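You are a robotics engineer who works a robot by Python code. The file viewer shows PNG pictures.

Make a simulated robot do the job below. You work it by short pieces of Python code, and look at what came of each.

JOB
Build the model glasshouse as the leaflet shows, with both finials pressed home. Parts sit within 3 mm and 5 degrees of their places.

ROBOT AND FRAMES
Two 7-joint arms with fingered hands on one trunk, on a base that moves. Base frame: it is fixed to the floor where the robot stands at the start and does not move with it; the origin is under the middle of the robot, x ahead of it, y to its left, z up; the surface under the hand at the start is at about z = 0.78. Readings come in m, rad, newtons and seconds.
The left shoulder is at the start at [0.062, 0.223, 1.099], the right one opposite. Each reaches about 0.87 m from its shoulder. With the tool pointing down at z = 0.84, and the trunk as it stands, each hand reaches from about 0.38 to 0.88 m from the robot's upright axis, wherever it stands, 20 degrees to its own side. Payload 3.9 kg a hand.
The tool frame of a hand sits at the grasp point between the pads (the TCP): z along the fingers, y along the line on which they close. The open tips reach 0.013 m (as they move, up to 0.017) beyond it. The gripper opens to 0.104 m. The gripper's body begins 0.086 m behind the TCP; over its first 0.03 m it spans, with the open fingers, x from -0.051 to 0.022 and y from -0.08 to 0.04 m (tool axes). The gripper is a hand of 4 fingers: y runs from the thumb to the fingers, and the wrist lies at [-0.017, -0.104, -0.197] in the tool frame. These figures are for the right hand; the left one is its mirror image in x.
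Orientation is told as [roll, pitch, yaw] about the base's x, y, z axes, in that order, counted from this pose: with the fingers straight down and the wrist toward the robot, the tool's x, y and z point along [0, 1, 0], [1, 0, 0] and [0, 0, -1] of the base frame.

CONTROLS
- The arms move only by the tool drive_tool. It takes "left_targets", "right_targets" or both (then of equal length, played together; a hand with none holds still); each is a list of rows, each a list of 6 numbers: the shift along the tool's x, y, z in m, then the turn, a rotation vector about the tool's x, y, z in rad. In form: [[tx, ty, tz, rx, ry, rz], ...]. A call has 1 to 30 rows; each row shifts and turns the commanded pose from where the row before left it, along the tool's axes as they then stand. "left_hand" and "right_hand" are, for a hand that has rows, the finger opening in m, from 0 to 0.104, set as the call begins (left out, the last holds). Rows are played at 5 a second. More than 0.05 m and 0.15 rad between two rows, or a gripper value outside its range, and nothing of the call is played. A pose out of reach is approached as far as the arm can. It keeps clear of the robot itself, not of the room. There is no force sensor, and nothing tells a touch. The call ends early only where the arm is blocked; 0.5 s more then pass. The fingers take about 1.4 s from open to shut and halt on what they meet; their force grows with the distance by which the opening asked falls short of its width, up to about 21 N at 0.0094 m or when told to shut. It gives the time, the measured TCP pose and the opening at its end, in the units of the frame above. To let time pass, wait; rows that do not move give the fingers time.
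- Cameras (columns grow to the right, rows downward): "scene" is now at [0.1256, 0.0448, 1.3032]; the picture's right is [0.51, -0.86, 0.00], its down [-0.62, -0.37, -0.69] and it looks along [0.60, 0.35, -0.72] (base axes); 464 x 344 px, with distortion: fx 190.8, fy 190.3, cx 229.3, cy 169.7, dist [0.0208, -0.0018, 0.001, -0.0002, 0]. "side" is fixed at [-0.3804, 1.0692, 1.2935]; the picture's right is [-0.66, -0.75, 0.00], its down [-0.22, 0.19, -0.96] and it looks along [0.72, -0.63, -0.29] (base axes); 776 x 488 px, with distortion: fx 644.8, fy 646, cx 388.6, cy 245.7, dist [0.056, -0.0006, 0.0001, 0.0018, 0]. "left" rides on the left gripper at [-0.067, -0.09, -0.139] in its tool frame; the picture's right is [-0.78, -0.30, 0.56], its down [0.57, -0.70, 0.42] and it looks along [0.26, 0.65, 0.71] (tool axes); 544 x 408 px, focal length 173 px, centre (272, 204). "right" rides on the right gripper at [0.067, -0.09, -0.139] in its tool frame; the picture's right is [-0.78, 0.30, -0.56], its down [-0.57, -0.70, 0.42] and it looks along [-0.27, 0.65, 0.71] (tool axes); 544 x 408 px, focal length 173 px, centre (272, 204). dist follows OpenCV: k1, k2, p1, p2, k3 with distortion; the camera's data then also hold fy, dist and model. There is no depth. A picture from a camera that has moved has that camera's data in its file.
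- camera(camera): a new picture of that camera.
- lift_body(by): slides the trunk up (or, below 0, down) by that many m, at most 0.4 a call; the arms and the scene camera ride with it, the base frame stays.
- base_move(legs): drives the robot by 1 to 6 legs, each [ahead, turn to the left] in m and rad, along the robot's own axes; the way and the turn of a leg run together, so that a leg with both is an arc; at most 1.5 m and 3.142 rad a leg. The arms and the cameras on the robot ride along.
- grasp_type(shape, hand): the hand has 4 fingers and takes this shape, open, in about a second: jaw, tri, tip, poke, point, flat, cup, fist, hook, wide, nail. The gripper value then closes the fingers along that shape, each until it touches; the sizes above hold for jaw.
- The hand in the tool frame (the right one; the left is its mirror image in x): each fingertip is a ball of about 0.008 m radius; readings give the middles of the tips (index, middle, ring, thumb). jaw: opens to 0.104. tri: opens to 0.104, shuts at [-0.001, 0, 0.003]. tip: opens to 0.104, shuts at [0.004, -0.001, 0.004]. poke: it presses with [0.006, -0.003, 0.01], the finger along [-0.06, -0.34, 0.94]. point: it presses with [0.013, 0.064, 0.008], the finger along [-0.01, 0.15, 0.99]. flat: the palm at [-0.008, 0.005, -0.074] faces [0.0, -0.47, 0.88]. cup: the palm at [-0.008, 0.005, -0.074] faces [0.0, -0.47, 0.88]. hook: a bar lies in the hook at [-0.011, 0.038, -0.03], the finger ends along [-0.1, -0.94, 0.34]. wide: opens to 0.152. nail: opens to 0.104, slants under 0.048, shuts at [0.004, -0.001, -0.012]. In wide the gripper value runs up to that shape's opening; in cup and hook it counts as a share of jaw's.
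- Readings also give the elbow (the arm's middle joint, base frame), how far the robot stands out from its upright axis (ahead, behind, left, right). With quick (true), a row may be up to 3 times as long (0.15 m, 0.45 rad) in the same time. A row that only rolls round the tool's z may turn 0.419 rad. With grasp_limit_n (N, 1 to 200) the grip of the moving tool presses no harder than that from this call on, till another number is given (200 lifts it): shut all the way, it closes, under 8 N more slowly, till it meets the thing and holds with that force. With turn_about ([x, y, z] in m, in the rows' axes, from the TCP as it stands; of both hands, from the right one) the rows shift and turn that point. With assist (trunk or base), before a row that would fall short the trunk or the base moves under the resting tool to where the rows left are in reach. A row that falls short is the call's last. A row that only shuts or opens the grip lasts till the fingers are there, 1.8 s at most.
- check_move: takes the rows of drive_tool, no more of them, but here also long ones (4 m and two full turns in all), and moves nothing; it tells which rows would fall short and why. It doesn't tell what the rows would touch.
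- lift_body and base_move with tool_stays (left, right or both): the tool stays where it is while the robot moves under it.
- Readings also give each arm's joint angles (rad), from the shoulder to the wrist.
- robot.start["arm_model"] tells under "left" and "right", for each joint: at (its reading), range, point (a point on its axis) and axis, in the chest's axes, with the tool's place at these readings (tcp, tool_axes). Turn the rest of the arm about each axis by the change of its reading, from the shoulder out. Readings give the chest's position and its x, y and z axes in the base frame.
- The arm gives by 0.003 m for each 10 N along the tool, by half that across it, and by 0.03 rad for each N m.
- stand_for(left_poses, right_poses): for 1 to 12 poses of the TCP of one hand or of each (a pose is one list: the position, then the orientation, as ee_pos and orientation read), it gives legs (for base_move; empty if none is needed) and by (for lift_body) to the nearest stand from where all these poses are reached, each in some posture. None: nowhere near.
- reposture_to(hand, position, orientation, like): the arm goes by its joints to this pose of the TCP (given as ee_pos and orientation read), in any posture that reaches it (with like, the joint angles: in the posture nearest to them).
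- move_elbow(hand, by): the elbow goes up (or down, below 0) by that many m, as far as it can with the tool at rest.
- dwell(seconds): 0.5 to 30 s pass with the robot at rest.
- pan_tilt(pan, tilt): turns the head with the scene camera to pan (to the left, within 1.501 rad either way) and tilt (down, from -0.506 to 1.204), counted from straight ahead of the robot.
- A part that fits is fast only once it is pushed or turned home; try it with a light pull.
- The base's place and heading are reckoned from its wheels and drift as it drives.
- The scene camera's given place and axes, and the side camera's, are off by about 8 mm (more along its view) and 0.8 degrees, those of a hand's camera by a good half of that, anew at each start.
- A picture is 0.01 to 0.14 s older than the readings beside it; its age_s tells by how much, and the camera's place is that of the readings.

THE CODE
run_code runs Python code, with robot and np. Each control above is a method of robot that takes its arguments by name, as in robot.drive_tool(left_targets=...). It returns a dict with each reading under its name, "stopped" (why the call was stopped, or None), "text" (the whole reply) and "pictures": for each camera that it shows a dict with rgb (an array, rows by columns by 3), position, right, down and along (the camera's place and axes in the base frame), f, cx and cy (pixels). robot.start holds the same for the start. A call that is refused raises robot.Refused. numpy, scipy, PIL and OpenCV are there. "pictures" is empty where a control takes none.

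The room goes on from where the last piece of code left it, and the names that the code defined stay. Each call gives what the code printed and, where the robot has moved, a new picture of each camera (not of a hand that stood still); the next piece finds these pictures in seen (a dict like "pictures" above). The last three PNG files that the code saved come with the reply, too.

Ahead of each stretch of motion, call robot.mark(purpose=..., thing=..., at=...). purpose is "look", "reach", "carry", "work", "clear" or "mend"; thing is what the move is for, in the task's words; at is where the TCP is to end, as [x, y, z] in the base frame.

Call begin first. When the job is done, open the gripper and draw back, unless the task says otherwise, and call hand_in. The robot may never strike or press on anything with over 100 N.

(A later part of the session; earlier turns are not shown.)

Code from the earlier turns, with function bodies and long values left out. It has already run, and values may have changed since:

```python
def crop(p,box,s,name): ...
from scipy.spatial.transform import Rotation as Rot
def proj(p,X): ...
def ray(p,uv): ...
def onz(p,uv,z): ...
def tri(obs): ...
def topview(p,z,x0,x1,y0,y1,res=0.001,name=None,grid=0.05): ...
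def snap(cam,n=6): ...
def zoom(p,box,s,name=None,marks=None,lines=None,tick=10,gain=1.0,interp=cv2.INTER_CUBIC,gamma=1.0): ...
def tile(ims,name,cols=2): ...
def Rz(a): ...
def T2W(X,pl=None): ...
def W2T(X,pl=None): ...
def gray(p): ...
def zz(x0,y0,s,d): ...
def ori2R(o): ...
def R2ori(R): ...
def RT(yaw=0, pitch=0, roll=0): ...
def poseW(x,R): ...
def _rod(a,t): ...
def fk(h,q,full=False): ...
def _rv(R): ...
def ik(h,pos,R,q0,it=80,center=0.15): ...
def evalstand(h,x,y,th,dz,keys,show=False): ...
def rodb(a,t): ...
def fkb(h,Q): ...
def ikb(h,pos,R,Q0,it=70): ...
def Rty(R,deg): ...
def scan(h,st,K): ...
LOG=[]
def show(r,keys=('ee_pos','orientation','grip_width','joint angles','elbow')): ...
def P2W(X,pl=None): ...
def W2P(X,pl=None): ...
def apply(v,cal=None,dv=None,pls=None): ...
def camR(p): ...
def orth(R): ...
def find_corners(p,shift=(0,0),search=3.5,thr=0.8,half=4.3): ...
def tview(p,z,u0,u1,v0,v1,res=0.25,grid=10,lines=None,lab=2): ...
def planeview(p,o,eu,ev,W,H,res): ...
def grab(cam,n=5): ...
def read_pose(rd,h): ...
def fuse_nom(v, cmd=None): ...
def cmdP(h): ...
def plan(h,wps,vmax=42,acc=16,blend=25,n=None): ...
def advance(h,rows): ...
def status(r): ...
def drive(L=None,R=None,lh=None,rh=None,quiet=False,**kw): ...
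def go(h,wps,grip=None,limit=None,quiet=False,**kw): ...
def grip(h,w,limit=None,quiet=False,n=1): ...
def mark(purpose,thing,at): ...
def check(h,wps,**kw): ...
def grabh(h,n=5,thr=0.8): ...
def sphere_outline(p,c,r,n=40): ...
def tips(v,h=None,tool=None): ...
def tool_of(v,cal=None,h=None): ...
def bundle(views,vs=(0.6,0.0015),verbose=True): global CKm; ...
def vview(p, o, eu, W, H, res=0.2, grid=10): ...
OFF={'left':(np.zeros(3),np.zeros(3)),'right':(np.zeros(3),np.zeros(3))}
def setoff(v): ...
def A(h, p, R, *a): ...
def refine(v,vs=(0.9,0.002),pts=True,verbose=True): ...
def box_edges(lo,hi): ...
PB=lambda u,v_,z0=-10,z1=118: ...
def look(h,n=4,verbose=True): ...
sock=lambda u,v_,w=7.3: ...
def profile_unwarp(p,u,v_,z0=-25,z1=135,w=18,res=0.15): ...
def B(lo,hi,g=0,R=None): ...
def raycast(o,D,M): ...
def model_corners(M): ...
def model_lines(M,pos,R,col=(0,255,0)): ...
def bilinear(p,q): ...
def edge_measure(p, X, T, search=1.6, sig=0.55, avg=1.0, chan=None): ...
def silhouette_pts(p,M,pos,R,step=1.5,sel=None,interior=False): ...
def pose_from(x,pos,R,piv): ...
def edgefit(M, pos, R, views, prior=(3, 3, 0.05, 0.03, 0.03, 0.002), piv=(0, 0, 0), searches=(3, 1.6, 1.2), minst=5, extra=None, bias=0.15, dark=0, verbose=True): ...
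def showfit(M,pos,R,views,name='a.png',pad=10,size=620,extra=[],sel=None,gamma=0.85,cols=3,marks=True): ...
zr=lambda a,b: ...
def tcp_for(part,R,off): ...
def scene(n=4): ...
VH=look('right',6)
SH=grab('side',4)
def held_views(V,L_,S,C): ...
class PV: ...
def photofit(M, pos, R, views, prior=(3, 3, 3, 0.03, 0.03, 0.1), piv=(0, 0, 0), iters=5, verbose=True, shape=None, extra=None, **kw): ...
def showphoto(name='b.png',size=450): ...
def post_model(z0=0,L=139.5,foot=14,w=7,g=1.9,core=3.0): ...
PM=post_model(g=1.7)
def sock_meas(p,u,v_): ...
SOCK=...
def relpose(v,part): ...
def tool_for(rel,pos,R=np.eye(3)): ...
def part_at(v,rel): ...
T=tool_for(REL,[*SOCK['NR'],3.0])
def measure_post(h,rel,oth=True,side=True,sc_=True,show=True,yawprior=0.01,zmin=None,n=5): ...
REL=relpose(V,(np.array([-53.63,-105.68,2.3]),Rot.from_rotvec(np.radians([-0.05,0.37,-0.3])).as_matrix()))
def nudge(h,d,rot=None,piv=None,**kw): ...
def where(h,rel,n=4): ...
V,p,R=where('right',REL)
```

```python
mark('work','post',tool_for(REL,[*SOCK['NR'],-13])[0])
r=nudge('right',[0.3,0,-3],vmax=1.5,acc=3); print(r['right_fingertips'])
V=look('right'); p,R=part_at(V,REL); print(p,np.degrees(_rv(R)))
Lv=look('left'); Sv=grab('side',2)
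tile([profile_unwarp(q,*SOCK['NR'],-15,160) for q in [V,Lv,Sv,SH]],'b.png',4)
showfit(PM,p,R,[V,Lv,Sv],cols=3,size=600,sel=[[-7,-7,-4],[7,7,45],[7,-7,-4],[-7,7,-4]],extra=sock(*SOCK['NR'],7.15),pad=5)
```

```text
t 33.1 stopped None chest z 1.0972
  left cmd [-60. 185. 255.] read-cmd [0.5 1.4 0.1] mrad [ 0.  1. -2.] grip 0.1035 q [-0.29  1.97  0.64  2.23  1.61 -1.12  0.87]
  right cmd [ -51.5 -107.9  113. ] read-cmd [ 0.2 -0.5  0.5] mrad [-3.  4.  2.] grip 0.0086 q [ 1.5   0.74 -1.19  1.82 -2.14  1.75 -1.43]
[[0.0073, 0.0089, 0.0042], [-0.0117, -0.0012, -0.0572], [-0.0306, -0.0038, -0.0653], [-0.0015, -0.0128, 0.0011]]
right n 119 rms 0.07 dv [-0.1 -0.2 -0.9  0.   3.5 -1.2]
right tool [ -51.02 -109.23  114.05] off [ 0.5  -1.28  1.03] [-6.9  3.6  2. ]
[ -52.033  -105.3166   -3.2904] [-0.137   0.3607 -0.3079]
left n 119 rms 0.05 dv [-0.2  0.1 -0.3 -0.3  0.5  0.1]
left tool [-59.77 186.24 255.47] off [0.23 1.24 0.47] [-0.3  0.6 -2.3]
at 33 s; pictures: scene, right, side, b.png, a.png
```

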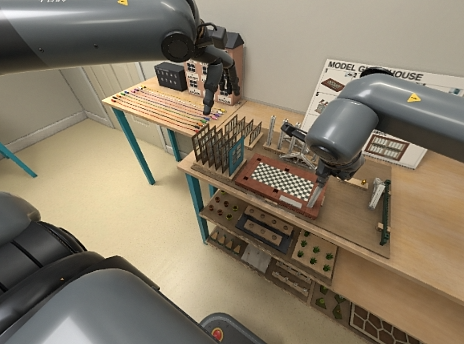

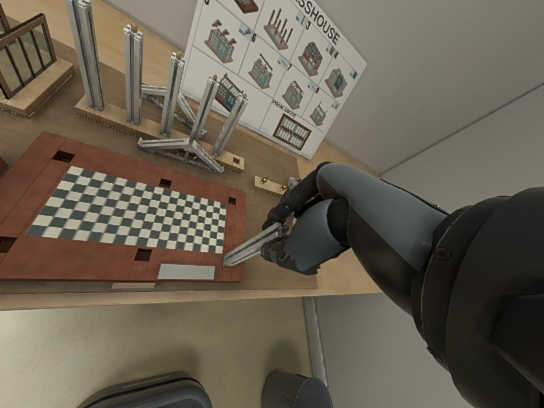

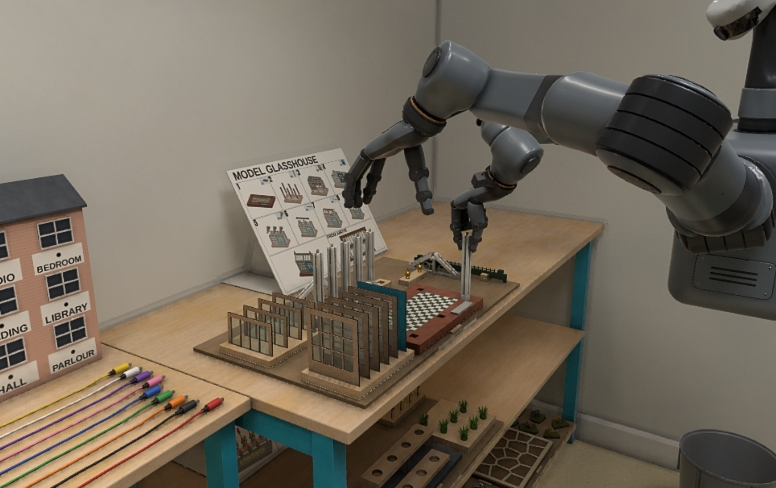

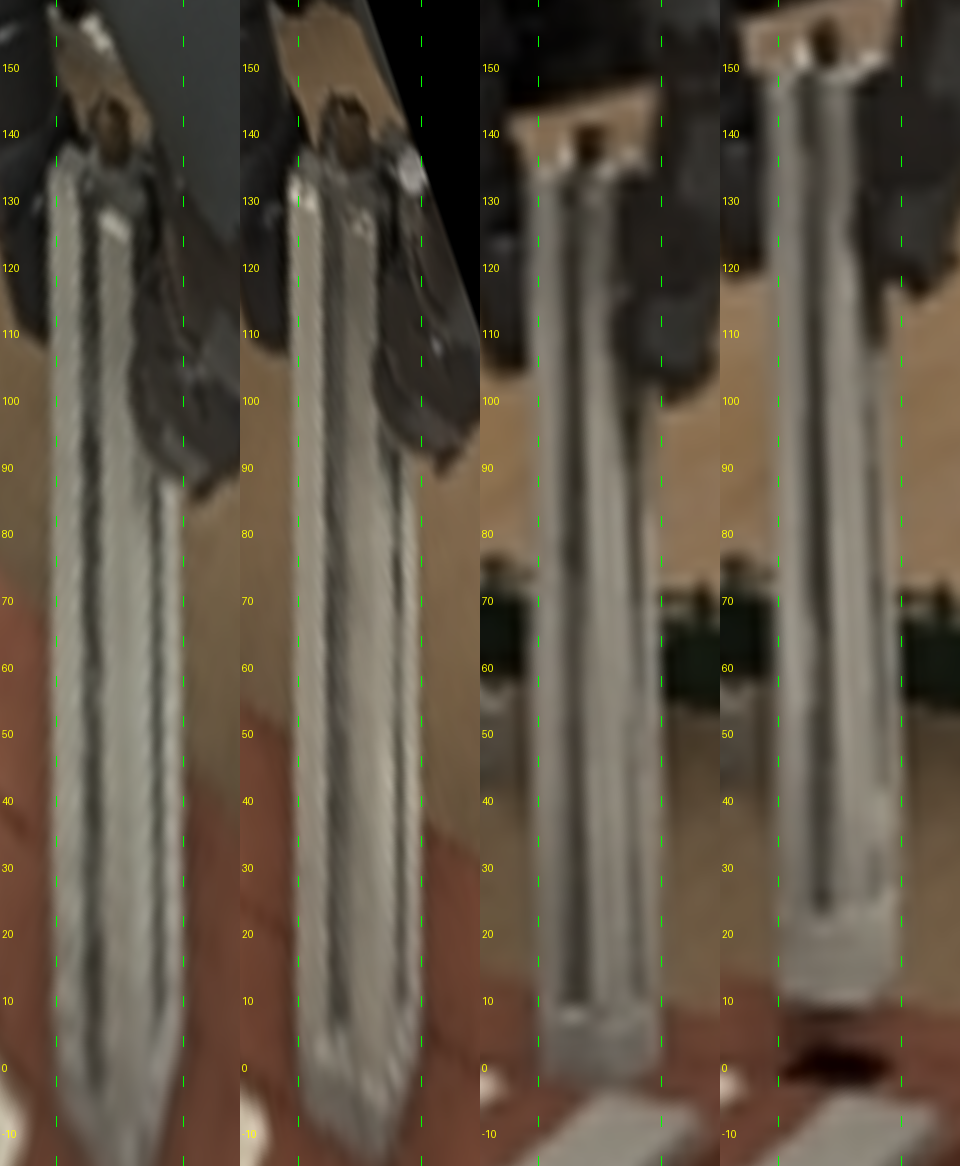

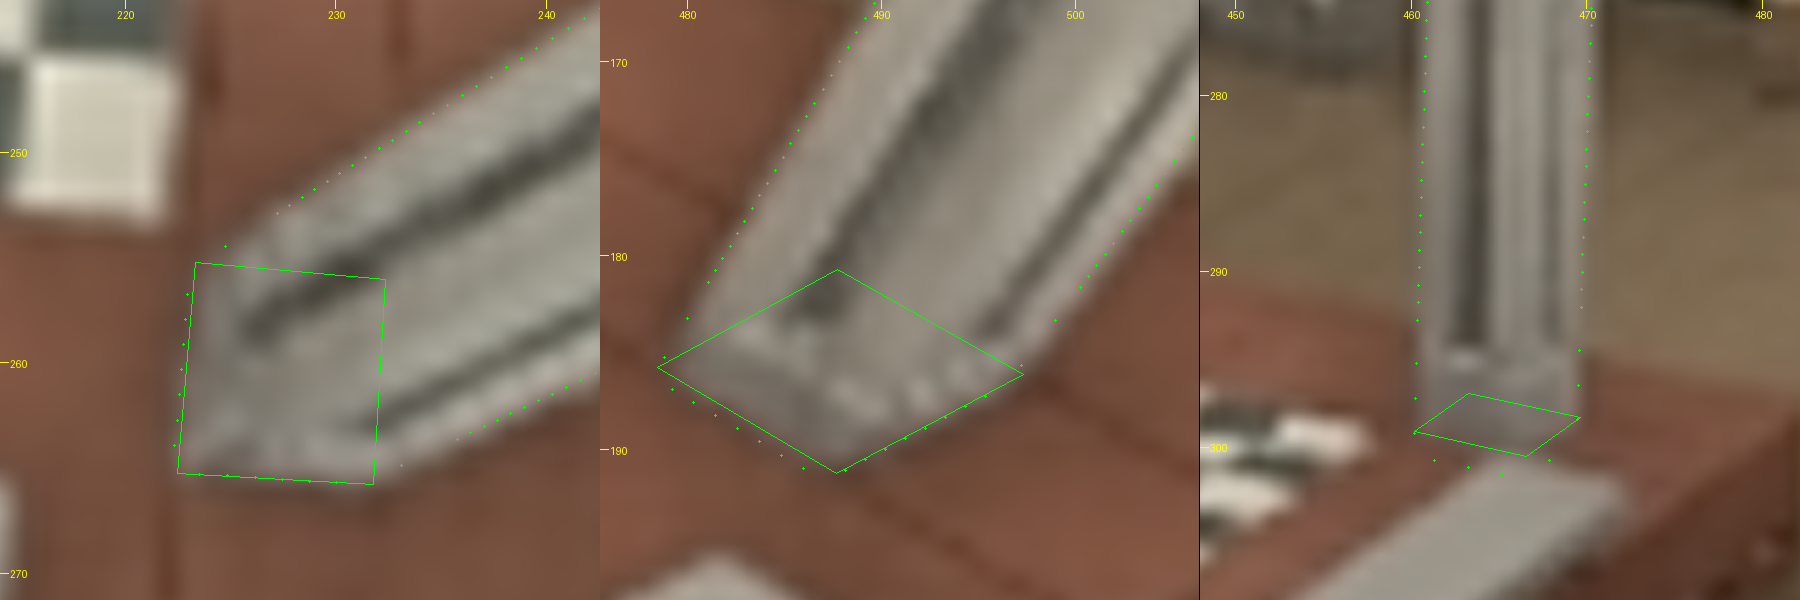

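```python
r=nudge('right',[-1.0,0.4,-11],vmax=3,acc=3); print(r['right_fingertips'])
V=look('right'); p,R=part_at(V,REL); print(p,np.degrees(_rv(R)))
Lv=look('left'); Sv2=grab('side',2)
tile([profile_unwarp(q,*SOCK['NR'],-15,160) for q in [V,Lv,Sv2,Sv]],'b.png',4)
```

```text
t 35.2 stopped None chest z 1.0973
  left cmd [-60. 185. 255.] read-cmd [0.2 1.4 0.3] mrad [ 0.  1. -2.] grip 0.1035 q [-0.29  1.97  0.64  2.23  1.61 -1.12  0.87]
  right cmd [ -52.5 -107.5  102. ] read-cmd [ 0.2 -1.3  0.4] mrad [-2.  2.  2.] grip 0.0087 q [ 1.48  0.74 -1.21  1.82 -2.16  1.74 -1.42]
[[0.0073, 0.0089, 0.0042], [-0.0117, -0.0012, -0.0572], [-0.0306, -0.0038, -0.0653], [-0.0015, -0.0128, 0.0011]]
right n 119 rms 0.07 dv [-1.2 -0.4 -1.1  0.2  2.2 -2.3]
right tool [ -52.   -107.77  102.71] off [ 0.53 -0.22  0.69] [-5.8  2.5  2.5]
[ -52.8833 -103.7304  -14.6287] [-0.0743  0.2994 -0.2752]
left n 119 rms 0.06 dv [-0.2  0.1 -0.3 -0.3  0.5  0.1]
left tool [-60.   186.19 255.66] off [-0.    1.19  0.66] [-0.3  0.4 -2.4]
at 35 s; pictures: scene, right, side, b.png
```

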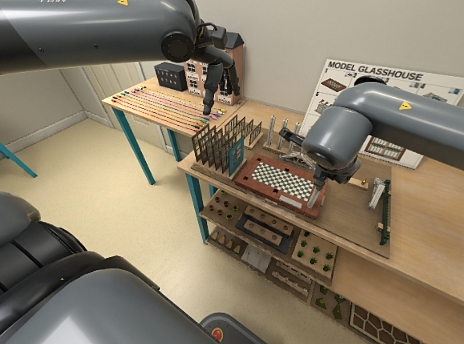

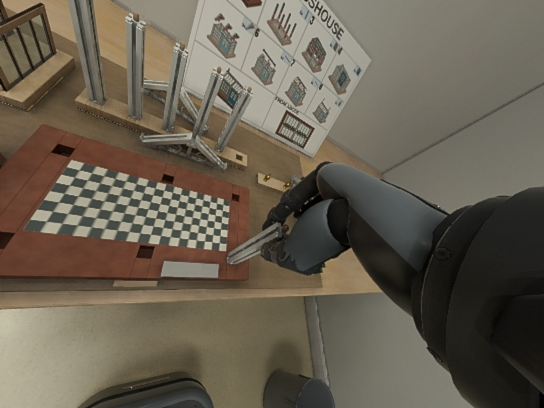

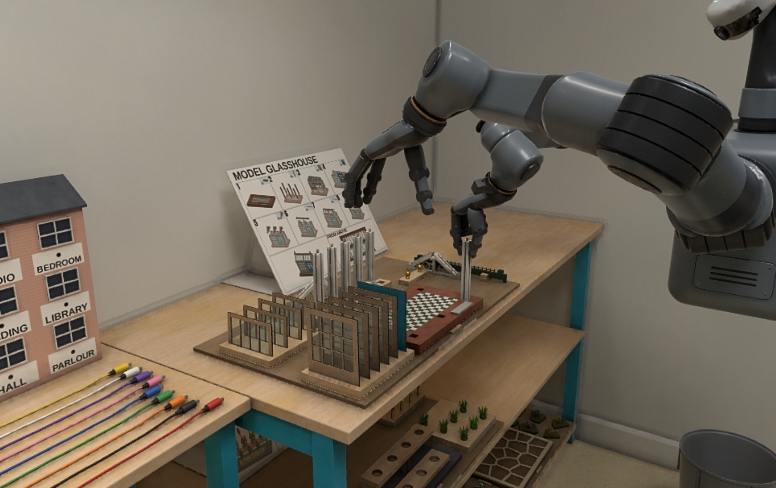

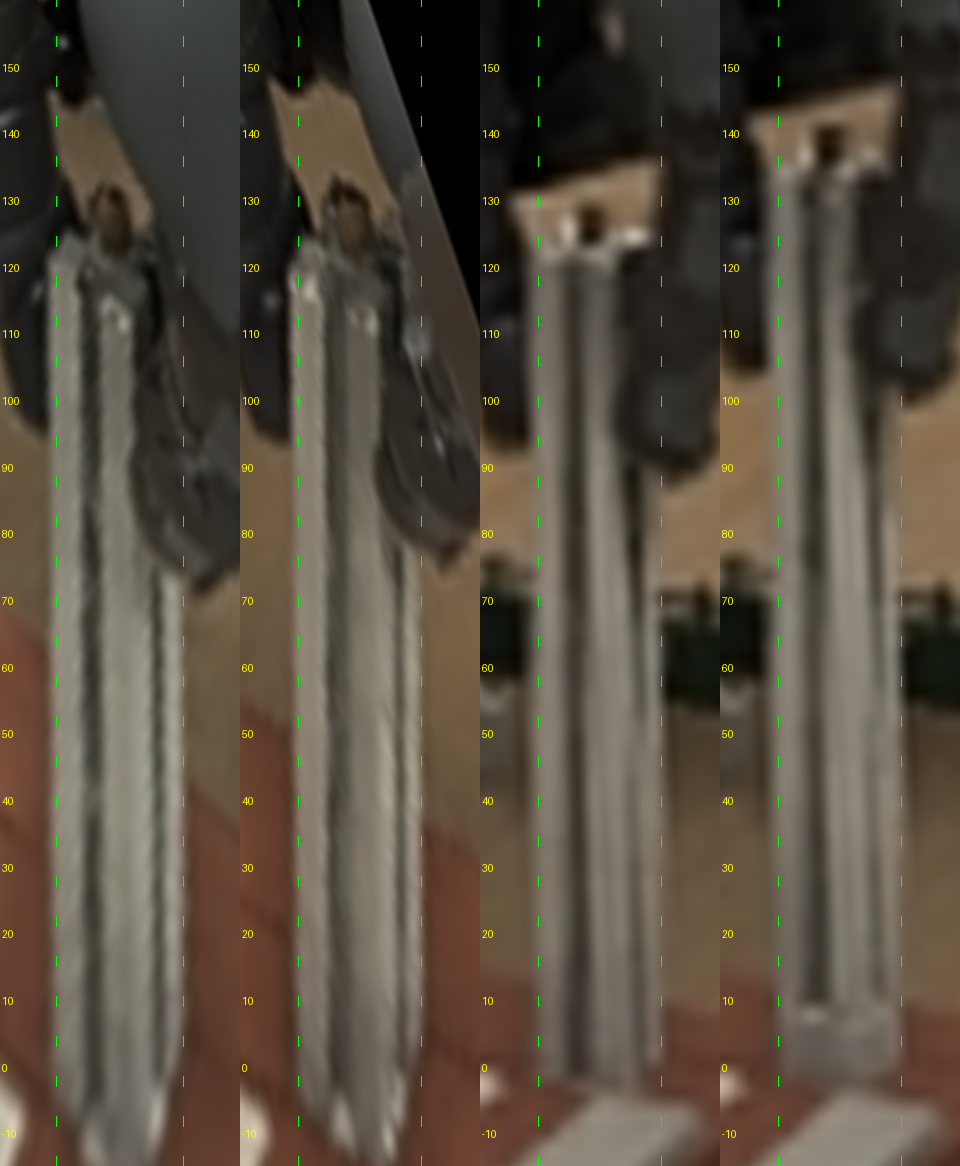

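```python
r=nudge('right',[-0.5,-0.3,-2.5],vmax=2,acc=3); print(r['right_fingertips'])
V=look('right'); p,R=part_at(V,REL); print(p,np.degrees(_rv(R)))
Lv3=look('left'); Sv3=grab('side',2)
tile([profile_unwarp(q,*SOCK['NR'],-15,160) for q in [Lv,Lv3,Sv2,Sv3]],'b.png',4)
```

```text
t 35.9 stopped None chest z 1.0973
  left cmd [-60. 185. 255.] read-cmd [-0.   1.4  0.4] mrad [ 0.  1. -2.] grip 0.1035 q [-0.29  1.97  0.64  2.23  1.61 -1.12  0.87]
  right cmd [ -53.  -107.8   99.5] read-cmd [ 0.6 -1.   2.5] mrad [-2.  2.  2.] grip 0.009 q [ 1.48  0.74 -1.21  1.82 -2.16  1.73 -1.42]
[[0.0073, 0.0089, 0.0042], [-0.0117, -0.0012, -0.0572], [-0.0306, -0.0038, -0.0653], [-0.0009, -0.0142, 0.0016]]
right n 119 rms 0.07 dv [-1.2 -0.4 -1.2  0.3  2.3 -1.7]
right tool [ -52.17 -107.67  102.42] off [0.85 0.17 2.9 ] [-5.4  1.7  2.1]
[ -52.9631 -103.5895  -14.924 ] [-0.0513  0.2533 -0.298 ]
left n 119 rms 0.06 dv [-0.5  0.  -0.3 -0.1  0.1 -0.5]
left tool [-60.27 186.19 255.84] off [-0.27  1.19  0.84] [-0.1  0.2 -2.3]
at 36 s; pictures: scene, side, b.png
```

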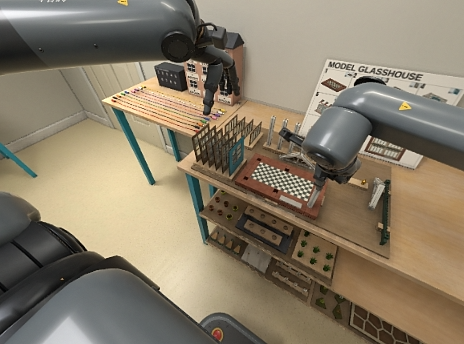

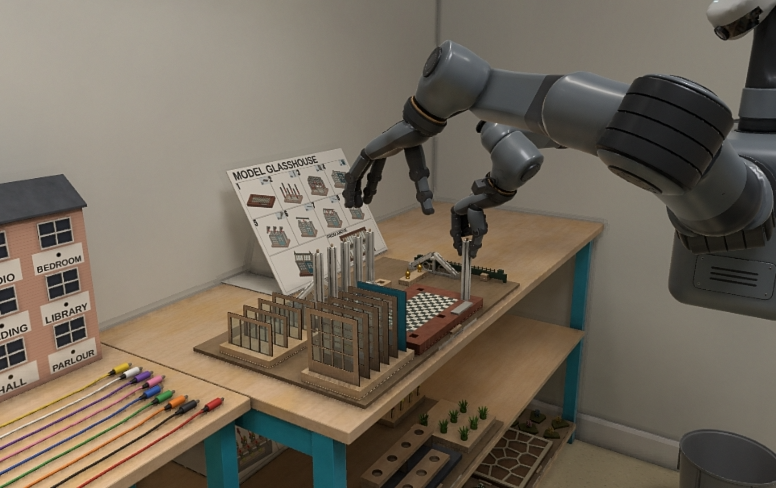

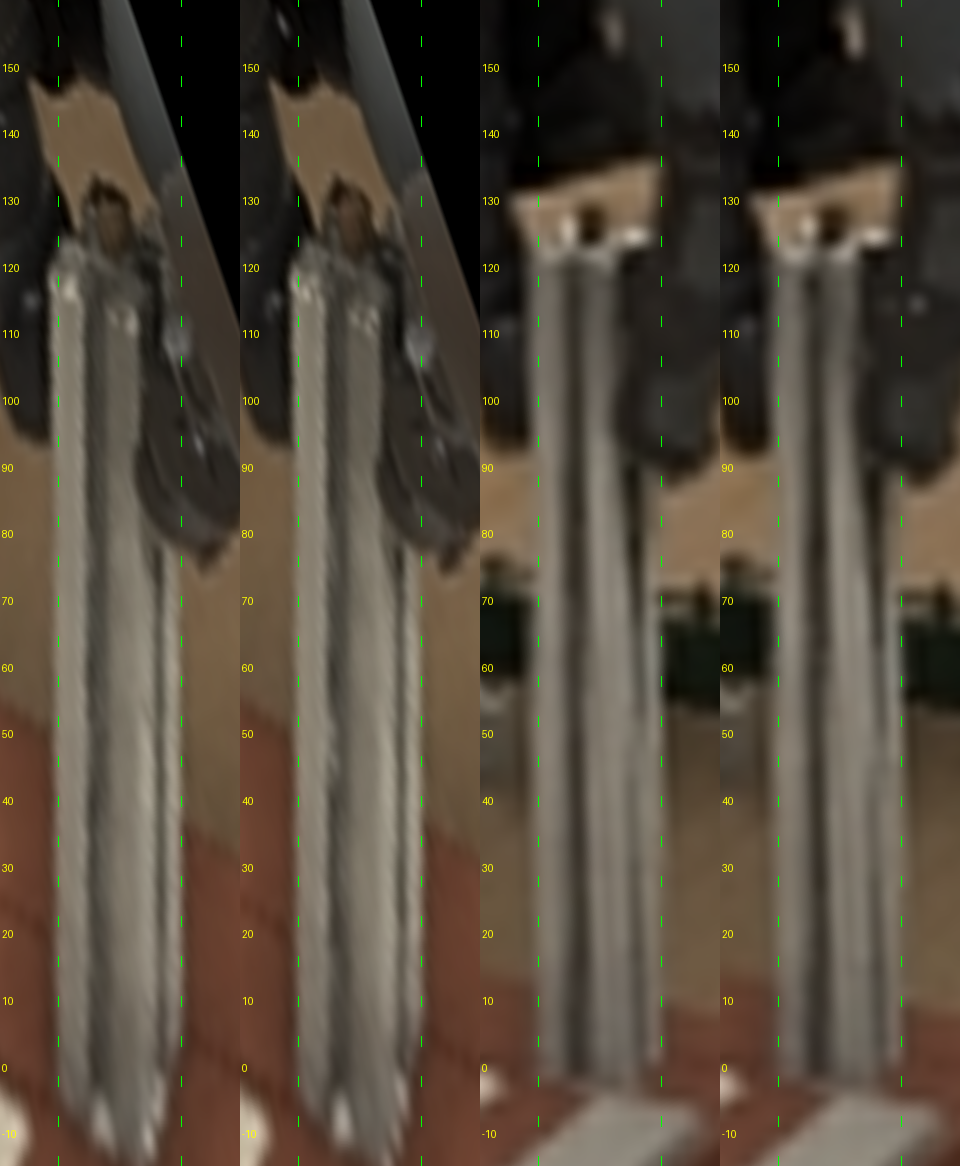

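```python
RACK={6-k:np.array([154.8,-109.75+43.97*k]) for k in range(6)}
OFF0={'right':(np.array([0.0,-1.0,0.7]),np.array([-0.003,0.001,0.0])),'left':(np.array([0.1,1.2,0.5]),np.array([0.0,0.0005,-0.002]))}
SGN={'right':1,'left':-1}
def post_grasp(h,i,z=101):
    R=RT(-21*SGN[h]); return tcp_for([*RACK[i],z],R,[3.3*SGN[h],-2.2,0]),R
def to_post(h,i,via=(),w=22,up=48):
    T=post_grasp(h,i); OFF[h]=OFF0[h]; p0,R0c=cmdP(h); mark('reach','post',T[0])
    wp=([(p0+[0,0,up],R0c,30)] if up else [])+[A(h,x,T[1]) for x in via]+[A(h,T[0]+[0,0,54],T[1]),A(h,T[0]+[0,0,4],T[1],16)]
    r=go(h,wp,grip=w,blend=14); V=look(h); print('want',T[0]); return V
mark('clear','post',cmdP('right')[0]+[0,0,48])
r=grip('right',22,quiet=True)
V=to_post('right',5)
zoom(V,(215,190,315,290),9,'a.png',lines=PB(*RACK[5])+[(sphere_outline(V,c,7.3),(255,0,255)) for c in tips(V)[[0,3]]],gamma=0.7)
Lv=look('left'); Sv=grab('side',2)
PLACED={}
PLACED['NR']=edgefit(PM,[*SOCK['NR'],-14.3],np.eye(3),[(Lv,zr(18,135)),(Sv,zr(18,135)),(scene(2),zr(18,135))],prior=(0.15,0.15,0.01,0.02,0.02,0.005),searches=(1.6,1.2))
```

```text
t 40.6 stopped None chest z 1.0965
  left cmd [-60. 185. 255.] read-cmd [0.5 1.4 0.1] mrad [ 0.  1. -2.] grip 0.1035 q [-0.29  1.97  0.64  2.23  1.61 -1.13  0.87]
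  right cmd [155.7 -68.6 104.3] read-cmd [ 1.8 -0.  -0.9] mrad [-5. -1.  2.] grip 0.0223 q [ 1.59  0.3  -1.2   0.72 -2.2   1.34 -2.  ]
right n 21 rms 0.08 dv [ 0.6 -0.2 -0.7 -1.3  1.1  0.8]
right tool [157.64 -69.62 104.2 ] off [ 1.97 -0.97 -0.1 ] [-4.8 -1.  -0.1]
want [155.6713 -69.6492 101.    ]
left n 119 rms 0.06 dv [-0.3  0.1 -0.  -0.4 -0.1 -0.2]
left tool [-59.75 186.19 255.56] off [0.25 1.19 0.56] [-0.2  0.8 -2.2]
fit [ -52.62 -104.66  -14.3 ] rot deg [-0.02  0.05 -0.01] sd [0.08 0.12 0.01] [0.1  0.06 0.28] [('left', 79, 0.05, 0.07), ('side', 69, 0.13, 0.06), ('scene', 38, 0.05, -0.09)]
at 41 s; pictures: scene, right, side, a.png
```

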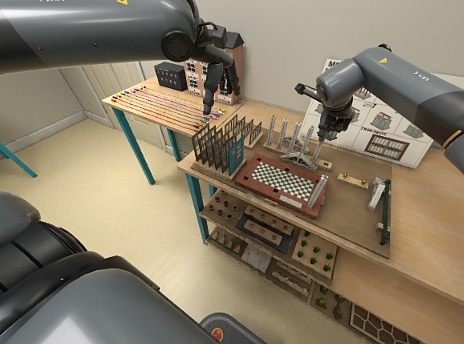

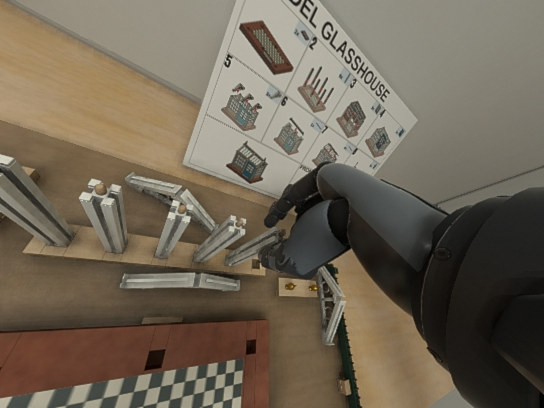

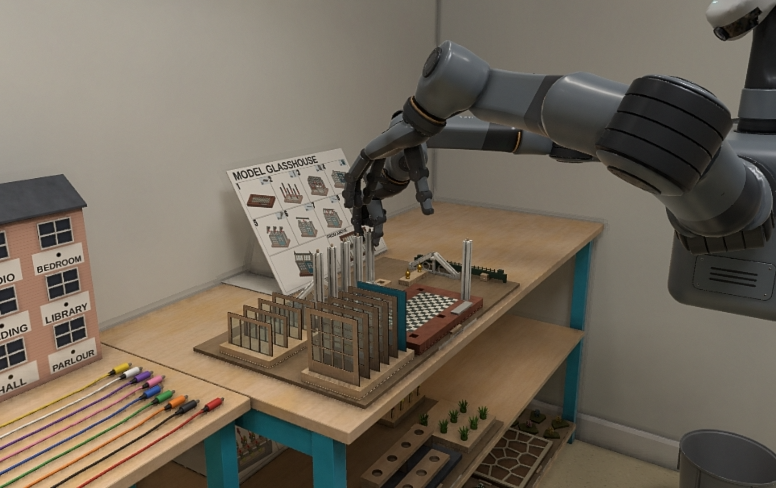

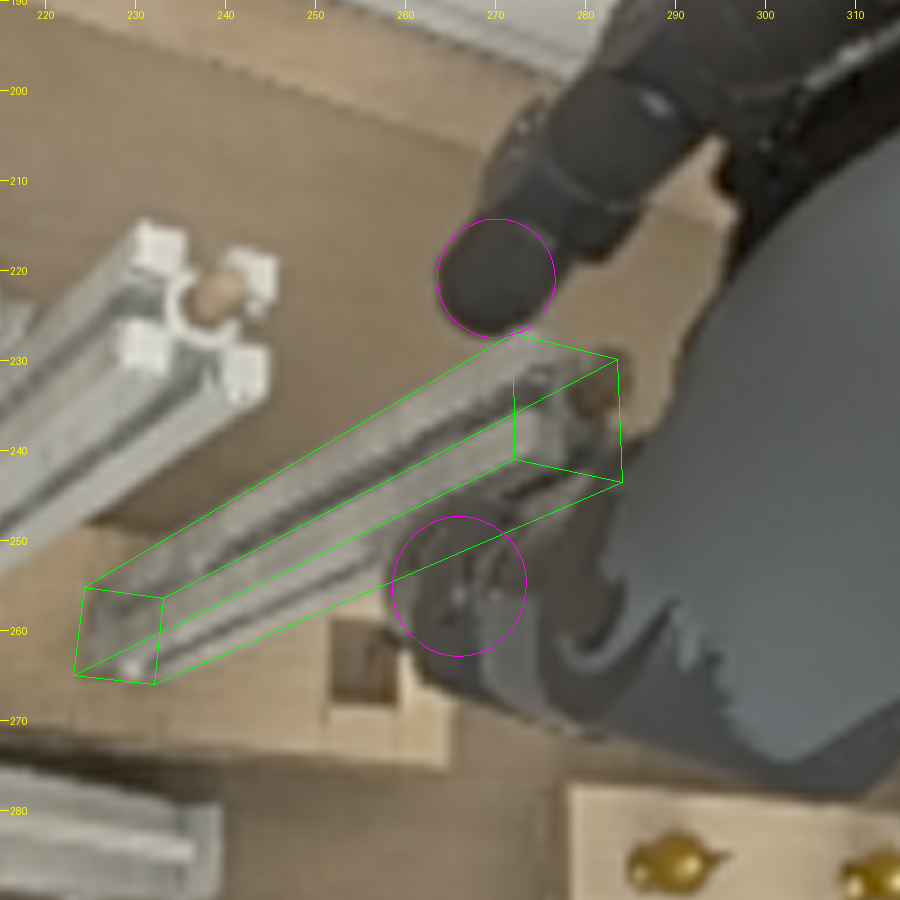

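```python
REL0={'right':(np.array([3.4,-3.6,117.4]),RT(-24).T@Rot.from_rotvec(np.radians([0,0.7,0])).as_matrix())}
REL0['left']=(np.array([-3.4,-3.6,117.4]),RT(24).T@Rot.from_rotvec(np.radians([0,0.7,0])).as_matrix())
def close_on(h,T,limit=12,settle=3):
    rows=plan(h,[A(h,*T)],vmax=4,acc=4)
    drive(**{'L' if h=='left' else 'R':rows},quiet=True)
    r=grip(h,0,limit=limit,quiet=True,n=settle); print('grip',r[h+'_grip_width'],r[h+'_fingertips'][0],r[h+'_fingertips'][3]); return r
def carry_post(h,key,lift=45,via=(),hover=7):
    p0,R0c=cmdP(h); OFF[h]=OFF0[h]; T=tool_for(REL0[h],[*SOCK[key],hover]); mark('carry','post',T[0])
    wp=[(p0+[0,0,15],R0c,7),(p0+[0,0,lift+12],R0c,30)]+[A(h,x,T[1]) for x in via]+[A(h,T[0]+[0,0,22],T[1]),A(h,T[0],T[1],8)]
    r=go(h,wp,blend=[0,12]+[20]*len(via)+[12]); print(r[h+'_fingertips']); return r
def fit_held_post(h,rel,oth=True,side=True,sc_=True):
    V=look(h,6); p0,R0_=part_at(V,rel); vs=[(V,lambda X:(X[:,2]<85))]
    if oth:
        o='left' if h=='right' else 'right'; O=grab(o,5); fuse_nom(O); O.update(apply(O)); O['ck']=find_corners(O); refine(O,verbose=False); vs.append((O,lambda X:(X[:,2]<90)))
    if side: vs.append((grab('side',2),lambda X:(X[:,2]<95),0.7))
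    if sc_: vs.append((scene(2),lambda X:(X[:,2]<85)))
    print('pred',np.round(p0,2),np.round(np.degrees(_rv(R0_)),2))
    ph=edgefit(PM,p0,R0_,vs,prior=(3,3,1.5,0.03,0.03,0.05),searches=(3,2,1.4,1.2))
    showfit(PM,*ph,vs,cols=2,size=600,sel=[[-7,-7,-4],[7,7,75],[7,-7,-4],[-7,7,-4]],extra=sum([sock(*s,7.15) for s in SOCK.values()],[]),pad=5)
    pf=photofit(PM,*ph,[(v[0],zr(16,85)) for v in vs[:2 if oth else 1]],prior=(0.3,0.3,0.001,0.003,0.003,0.1),sig=0.42,iters=3)
    dy=_rv(pf[1]@ph[1].T)[2]; ph=(ph[0],Rz(dy/2)@ph[1]); rel=relpose(V,ph); print('rel',np.round(rel[0],2),'yaw',np.degrees(_rv(ph[1])[2]))
    return V,ph,rel
close_on('right',post_grasp('right',5))
carry_post('right','NM',lift=50,via=[[90,-58,163]])
V,ph,REL=fit_held_post('right',REL0['right'])
```

```text
grip 0.0089 [0.0079, 0.0109, 0.0045] [-0.0009, -0.0146, 0.0018]
t 46.5 stopped None chest z 1.0991
  left cmd [-60. 185. 255.] read-cmd [ 0.6  1.4 -0. ] mrad [ 0.  1. -2.] grip 0.1035 q [-0.29  1.97  0.64  2.23  1.61 -1.12  0.87]
  right cmd [-52.   -3.5 123.7] read-cmd [ 1.7 -2.6  0.6] mrad [-1.  3.  2.] grip 0.0089 q [ 1.65  0.42 -1.25  1.51 -2.1   1.75 -1.38]
[[0.0079, 0.0109, 0.0045], [-0.0114, -0.0028, -0.0569], [-0.0304, -0.0046, -0.0642], [-0.002, -0.0131, 0.0025]]
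right n 92 rms 0.08 dv [-1.2 -0.2 -1.1 -0.1  1.3  0. ]
right tool [-50.58  -4.99 124.01] off [ 1.47 -1.47  0.29] [-1.6  2.5  1.3]
pred [-51.23  -0.25   6.6 ] [0.08 0.09 0.08]
fit [-51.77  -0.57   6.19] rot deg [ 0.03  0.37 -3.02] sd [0.2  0.28 0.64] [0.32 0.23 1.44] [('right', 48, 0.1, -0.04), ('left', 7, 0.64, -0.01), ('side', 55, 0.18, 0.05), ('scene', 22, 0.28, 0.06)]
pfit [-51.61  -0.83   6.19] rot deg [ 0.23  0.44 -2.36] sd [0.1  0.15 0.  ] [0.11 0.09 0.53] [('right', 503, np.float64(5.6)), ('left', 368, np.float64(2.1))] last 0.64 
rel [  2.89  -3.96 117.81] yaw -2.6927818443504075
at 47 s; pictures: scene, right, side, a.png
```

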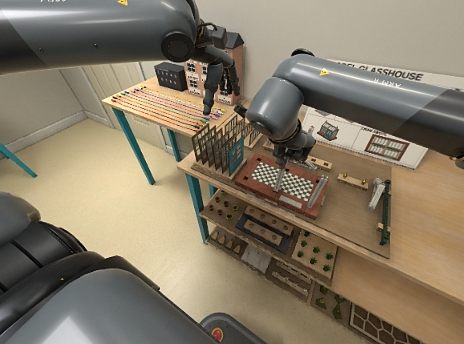

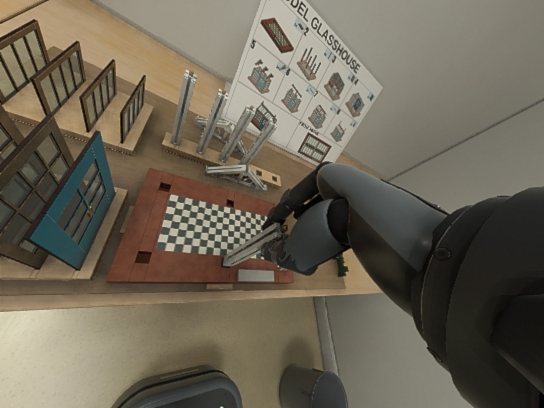

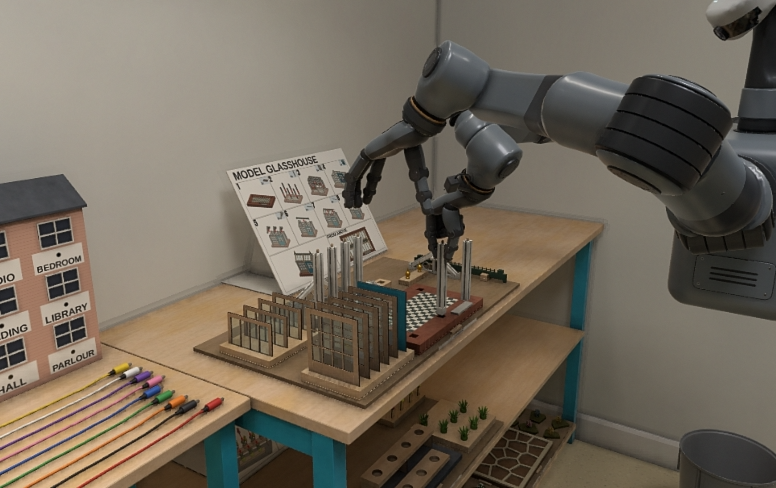

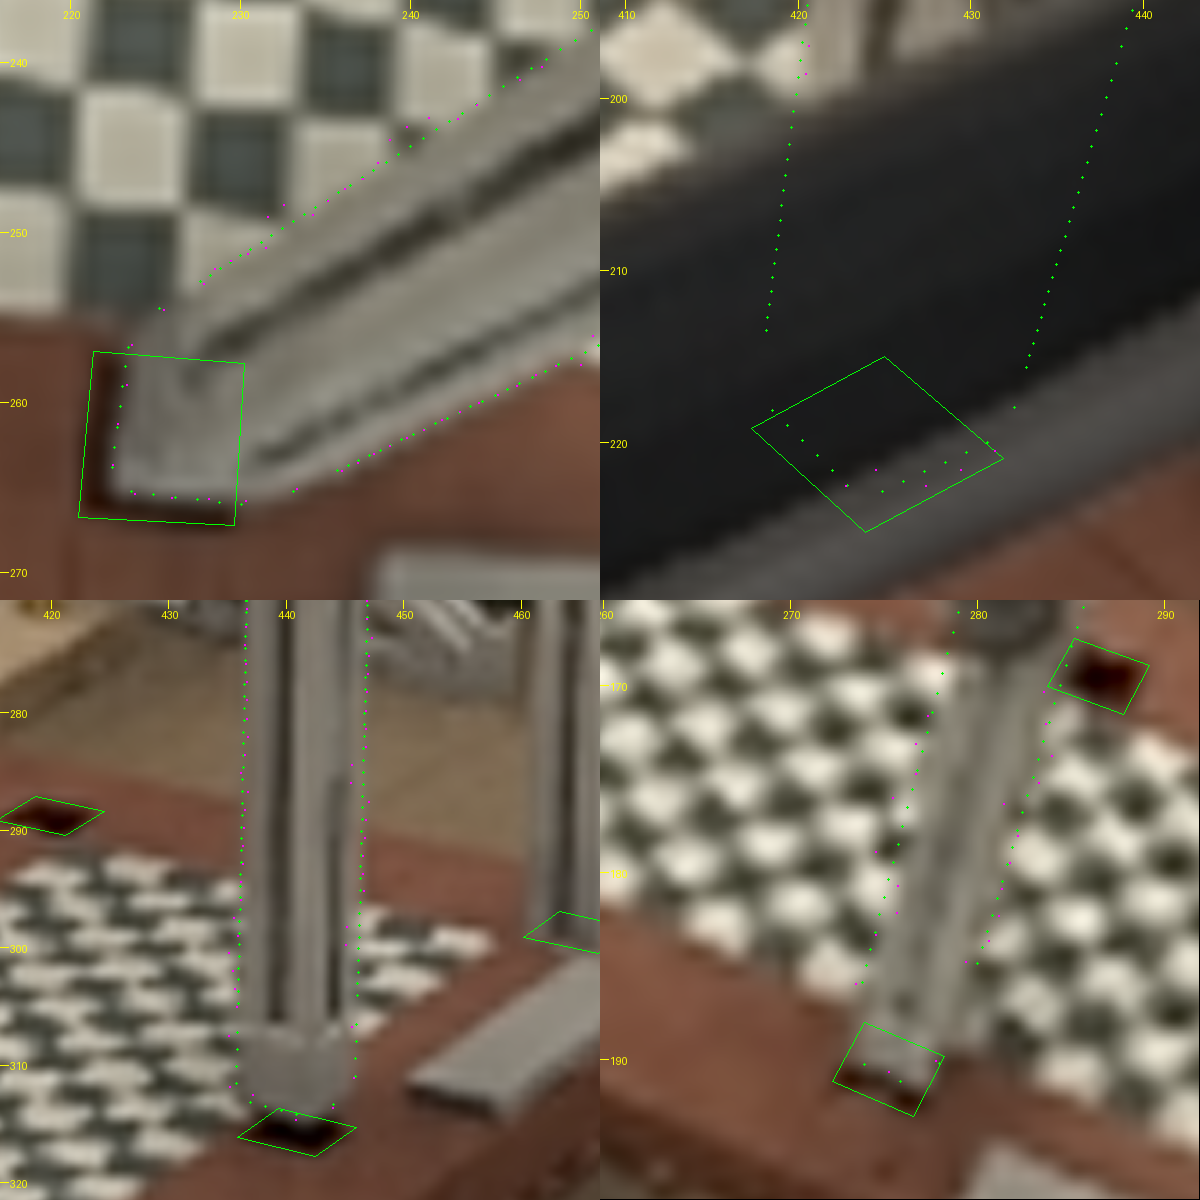

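```python
def groove_end(S,pos,R):
    out=[]
    for X,T in[([0,6.3,14],[1,0,0]),([-6.3,0,14],[0,1,0])]:
        Xw=(R@np.array(X,float)+pos)[None]; q,n,st,_,_=edge_measure(S,Xw,(R@np.array(T,float))[None],search=1.8,avg=0.4)
        a=proj(S,Xw)[0];b=proj(S,Xw+[0,0,1])[0]; out.append((round(float((q[0]-a)@n[0]/((b-a)@n[0])),2),round(float(st[0]))))
    return out
print('first',groove_end(SH,np.array([-53.6,-102.7,12.4]),Rot.from_rotvec(np.radians([0,0.87,5.15])).as_matrix()))
S=grab('side',4); print('now',groove_end(S,*ph))
vs=[(V,lambda X:(X[:,2]<85)),(S,lambda X:(X[:,2]<95)&(X[:,2]>5),0.7)]
for z in[5.8,6.6]:
    p2=edgefit(PM,np.r_[ph[0][:2],z],ph[1],vs,prior=(3,3,0.01,0.03,0.03,0.05),searches=(1.4,1.2))
photofit(PM,*p2,[(V,zr(16,85))],prior=(0.3,0.3,0.001,0.003,0.003,0.1),sig=0.42,iters=4)
tile([profile_unwarp(SH,-53.6,-102.7,0,45,14,0.06),profile_unwarp(S,*ph[0][:2],-6,39,14,0.06)],'a.png')
```

```text
first [(-0.59, 49), (0.73, 33)]
now [(0.27, 73), (-0.1, 51)]
fit [-51.7   -0.79   5.8 ] rot deg [-0.18  0.28 -2.58] sd [0.17 0.23 0.01] [0.83 0.47 1.56] [('right', 50, 0.1, -0.03), ('side', 48, 0.18, 0.08)]
fit [-51.88  -0.51   6.6 ] rot deg [-0.15  0.35 -2.55] sd [0.17 0.24 0.01] [0.83 0.47 1.56] [('right', 52, 0.11, -0.04), ('side', 48, 0.18, 0.08)]
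pfit [-51.82  -0.44   6.6 ] rot deg [-0.12  0.36 -0.78] sd [0.11 0.17 0.  ] [0.12 0.09 0.67] [('right', 503, np.float64(5.5))] last 0.23
at 47 s; pictures: a.png
```

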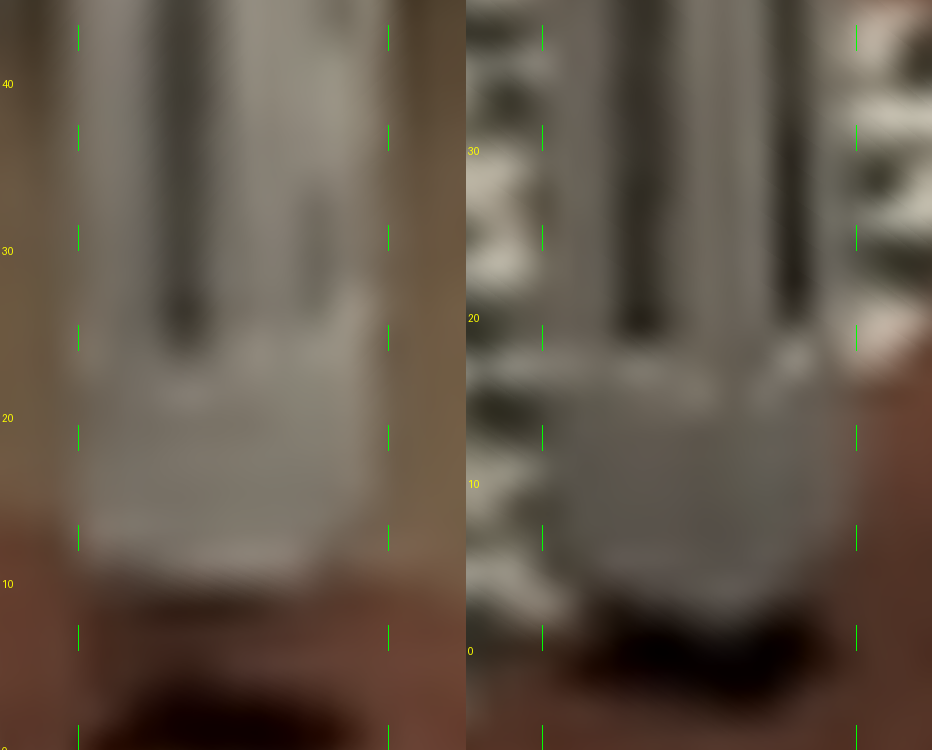

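```python
def rotd(*a): return Rot.from_rotvec(np.radians(a)).as_matrix()
def align(h,rel,goal,Rg=np.eye(3),tol=0.35,z1=2.3,tries=3,dz=0.35,V=None):
    # goal: (u,v,z of first contact)
    T=tool_for(rel,np.array(goal,float)+[0,0,z1],Rg); go(h,[A(h,*T)],vmax=5,acc=4,quiet=True)
    for k in range(tries+1):
        V,p,R=where(h,rel); e=np.array(goal[:2])-p[:2]
        if np.abs(e).max()<=tol or k==tries: break
        gap=p[2]-goal[2]; nudge(h,[*(0.8*e),-dz if gap>1.6 else (0 if gap>0.9 else 0.5)],quiet=True)
    return V,p,R,e
def enter(h,rel,e,p,zgoal):
    z0=OFF[h][0][2]; f0=np.array(LOG[-1][h+'_fingertips'])
    r=nudge(h,[*(0.6*e),zgoal-p[2]],vmax=1.6,acc=3,quiet=True); V,p,R=where(h,rel)
    lag=OFF[h][0][2]-z0; df=np.abs(np.array(r[h+'_fingertips'])-f0)[[0,3]].max()*1000; print('  lag %.2f finger %.1f'%(lag,df))
    return V,p,R,lag,df
def seat_post(h,rel,key):
    mark('work','post',tool_for(rel,[*SOCK[key],-14.5])[0])
    V,p,R,e=align(h,rel,[*SOCK[key],0])
    V,p,R,lag,df=enter(h,rel,e,p,-3.5)
    if lag>1.6 or p[2]>-2: print('NOT IN'); return False
    top=p+R@[0,0,117]; d=np.array(SOCK[key])-top[:2]
    r=nudge(h,[*d,-16.0-p[2]],vmax=4,acc=3,quiet=True); V,p,R=where(h,rel); print(r[h+'_fingertips'])
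    return V
REL=relpose(V,(np.array([-51.78,-0.62,6.25]),rotd(-0.02,0.35,-1.0)))
V2=seat_post('right',REL,'NM')
S=grab('side',2); tile([profile_unwarp(S,*SOCK[k],-15,160) for k in['NR','NM']],'b.png',4)
```

```text
right tool [-53.13  -3.31 120.45] off [ 0.3  -0.44  0.68] [ 2.1  0.4 -0.7]
  part [-53.43   1.52   2.71] [ 0.21 -0.12 -0.12]
right tool [-52.4   -3.93 120.2 ] off [0.31 0.12 0.78] [ 1.4 -0.4 -1.9]
  part [-52.6    0.82   2.45] [ 0.17 -0.17 -0.18]
right tool [-51.73  -4.76 118.96] off [ 0.91 -0.09 -0.11] [ 1.6  0.2 -1.7]
  part [-52.01   0.02   1.22] [ 0.18 -0.13 -0.17]
right tool [-52.    -3.92 119.71] off [1.05 0.72 0.64] [ 2.2  0.8 -1.5]
  part [-52.34   0.92   1.97] [ 0.22 -0.1  -0.16]
right tool [-52.62  -6.02 114.71] off [ 0.53 -0.86  1.12] [ 1.8  0.1 -1.6]
  part [-52.89  -1.23  -3.03] [ 0.19 -0.14 -0.17]
  lag 0.47 finger 0.0
right tool [-52.58  -3.62 103.54] off [-0.07 -0.14  2.91] [ 2.9 -2.7 -2. ]
  part [-52.51   1.3  -14.2 ] [ 0.25 -0.3  -0.19]
[[0.0079, 0.0109, 0.0045], [-0.0114, -0.0028, -0.0569], [-0.0304, -0.0046, -0.0642], [-0.002, -0.0131, 0.0025]]
at 51 s; pictures: scene, right, side, b.png
```

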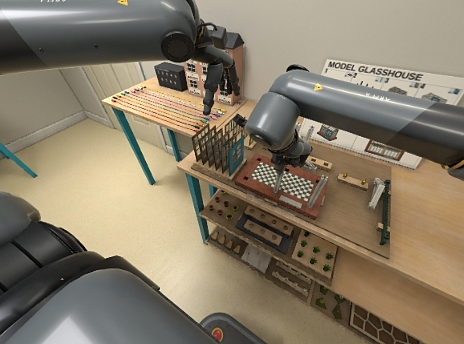

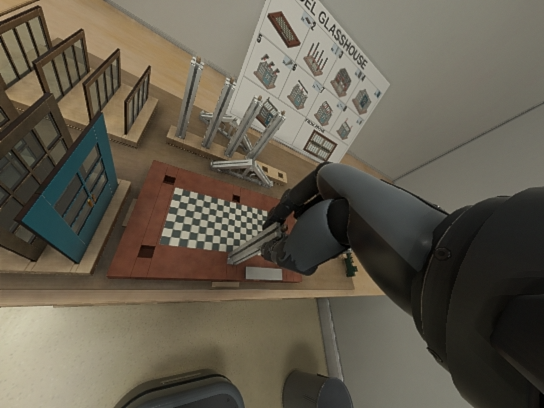

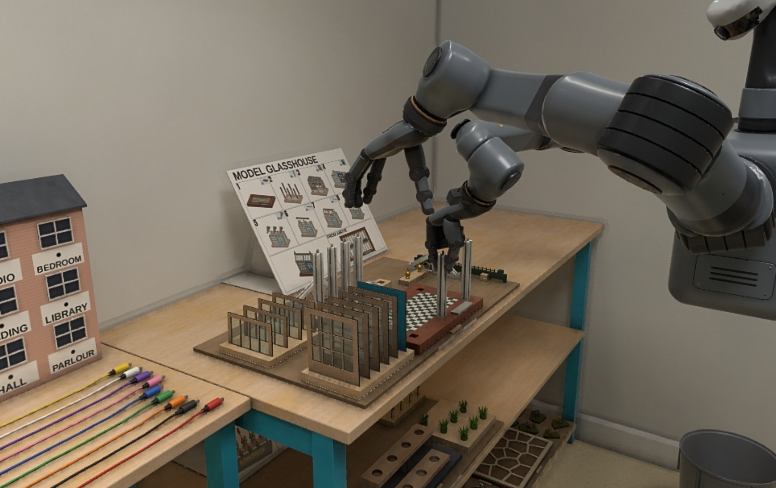

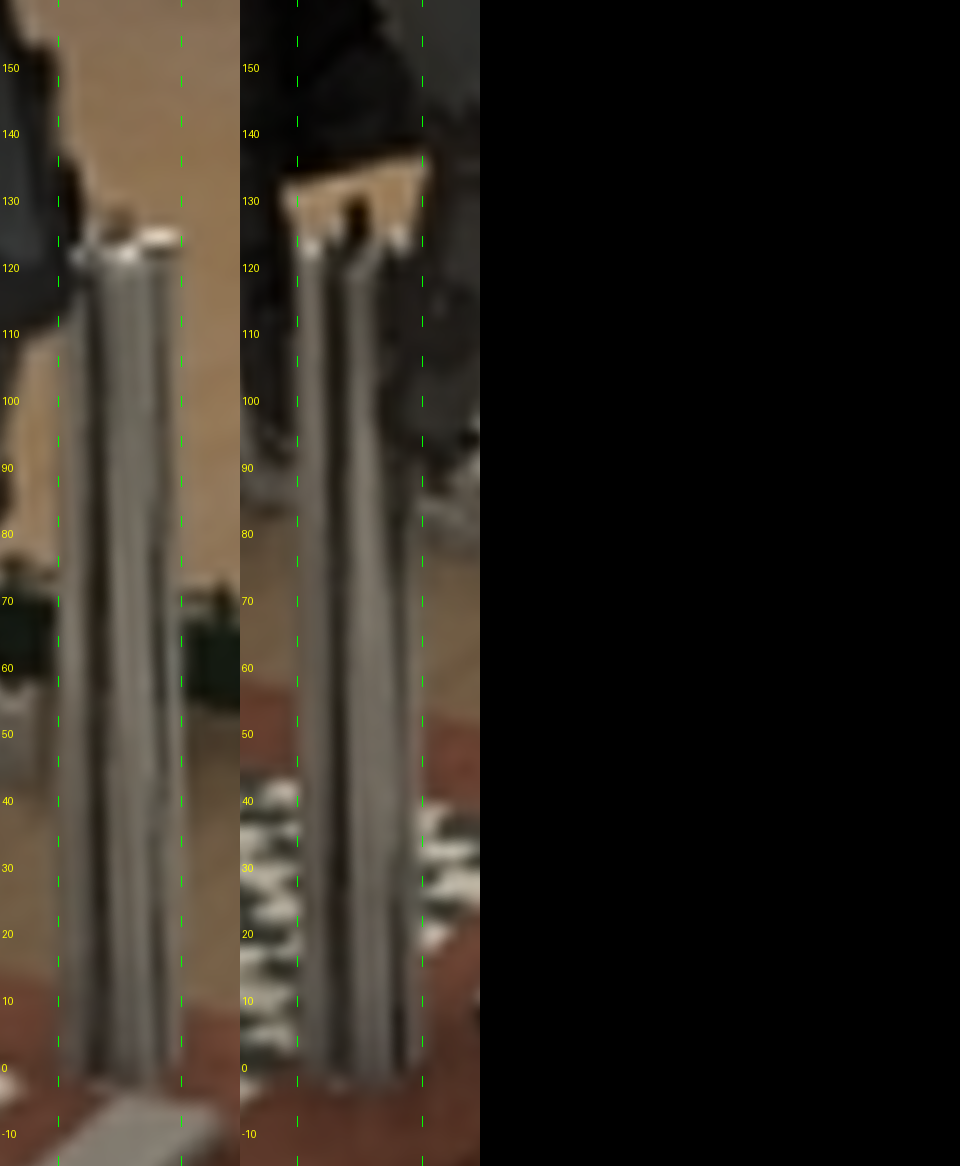

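```python
OFF0['right']=(np.array([0.8,-0.8,0.5]),np.array([-0.003,0.001,0.0]))
T=post_grasp('right',4); check('right',[(cmdP('right')[0]+[0,0,48],None),(T[0]+[0,0,54],T[1]),(T[0],T[1])])
mark('clear','post',cmdP('right')[0]+[0,0,48])
r=grip('right',22,quiet=True)
V=to_post('right',4)
zoom(V,(215,190,315,290),9,'a.png',lines=PB(*RACK[4])+[(sphere_outline(V,c,7.3),(255,0,255)) for c in tips(V)[[0,3]]],gamma=0.7)
```

```text
10 every row is in reach
right fingertips at the last pose, as now bent (base frame): [[0.633, 0.283, 0.908], [0.618, 0.265, 0.97], [0.615, 0.246, 0.977], [0.609, 0.275, 0.91]]
t 55.2 stopped None chest z 1.0966
  left cmd [-60. 185. 255.] read-cmd [0.5 1.5 0.1] mrad [ 0.  1. -2.] grip 0.1035 q [-0.29  1.97  0.64  2.23  1.61 -1.12  0.87]
  right cmd [154.9 -24.9 104.5] read-cmd [ 1.5 -0.5  0.8] mrad [2. 0. 2.] grip 0.0234 q [ 1.67  0.13 -1.25  0.49 -2.12  1.3  -2.02]
right n 39 rms 0.12 dv [-0.   0.3 -1.3 -1.2  2.3 -0.7]
right tool [155.47 -25.28 105.31] off [ 0.6  -0.4   0.81] [-0.7  0.4  0.7]
want [155.6713 -25.6792 101.    ]
at 55 s; pictures: scene, right, side, a.png
```

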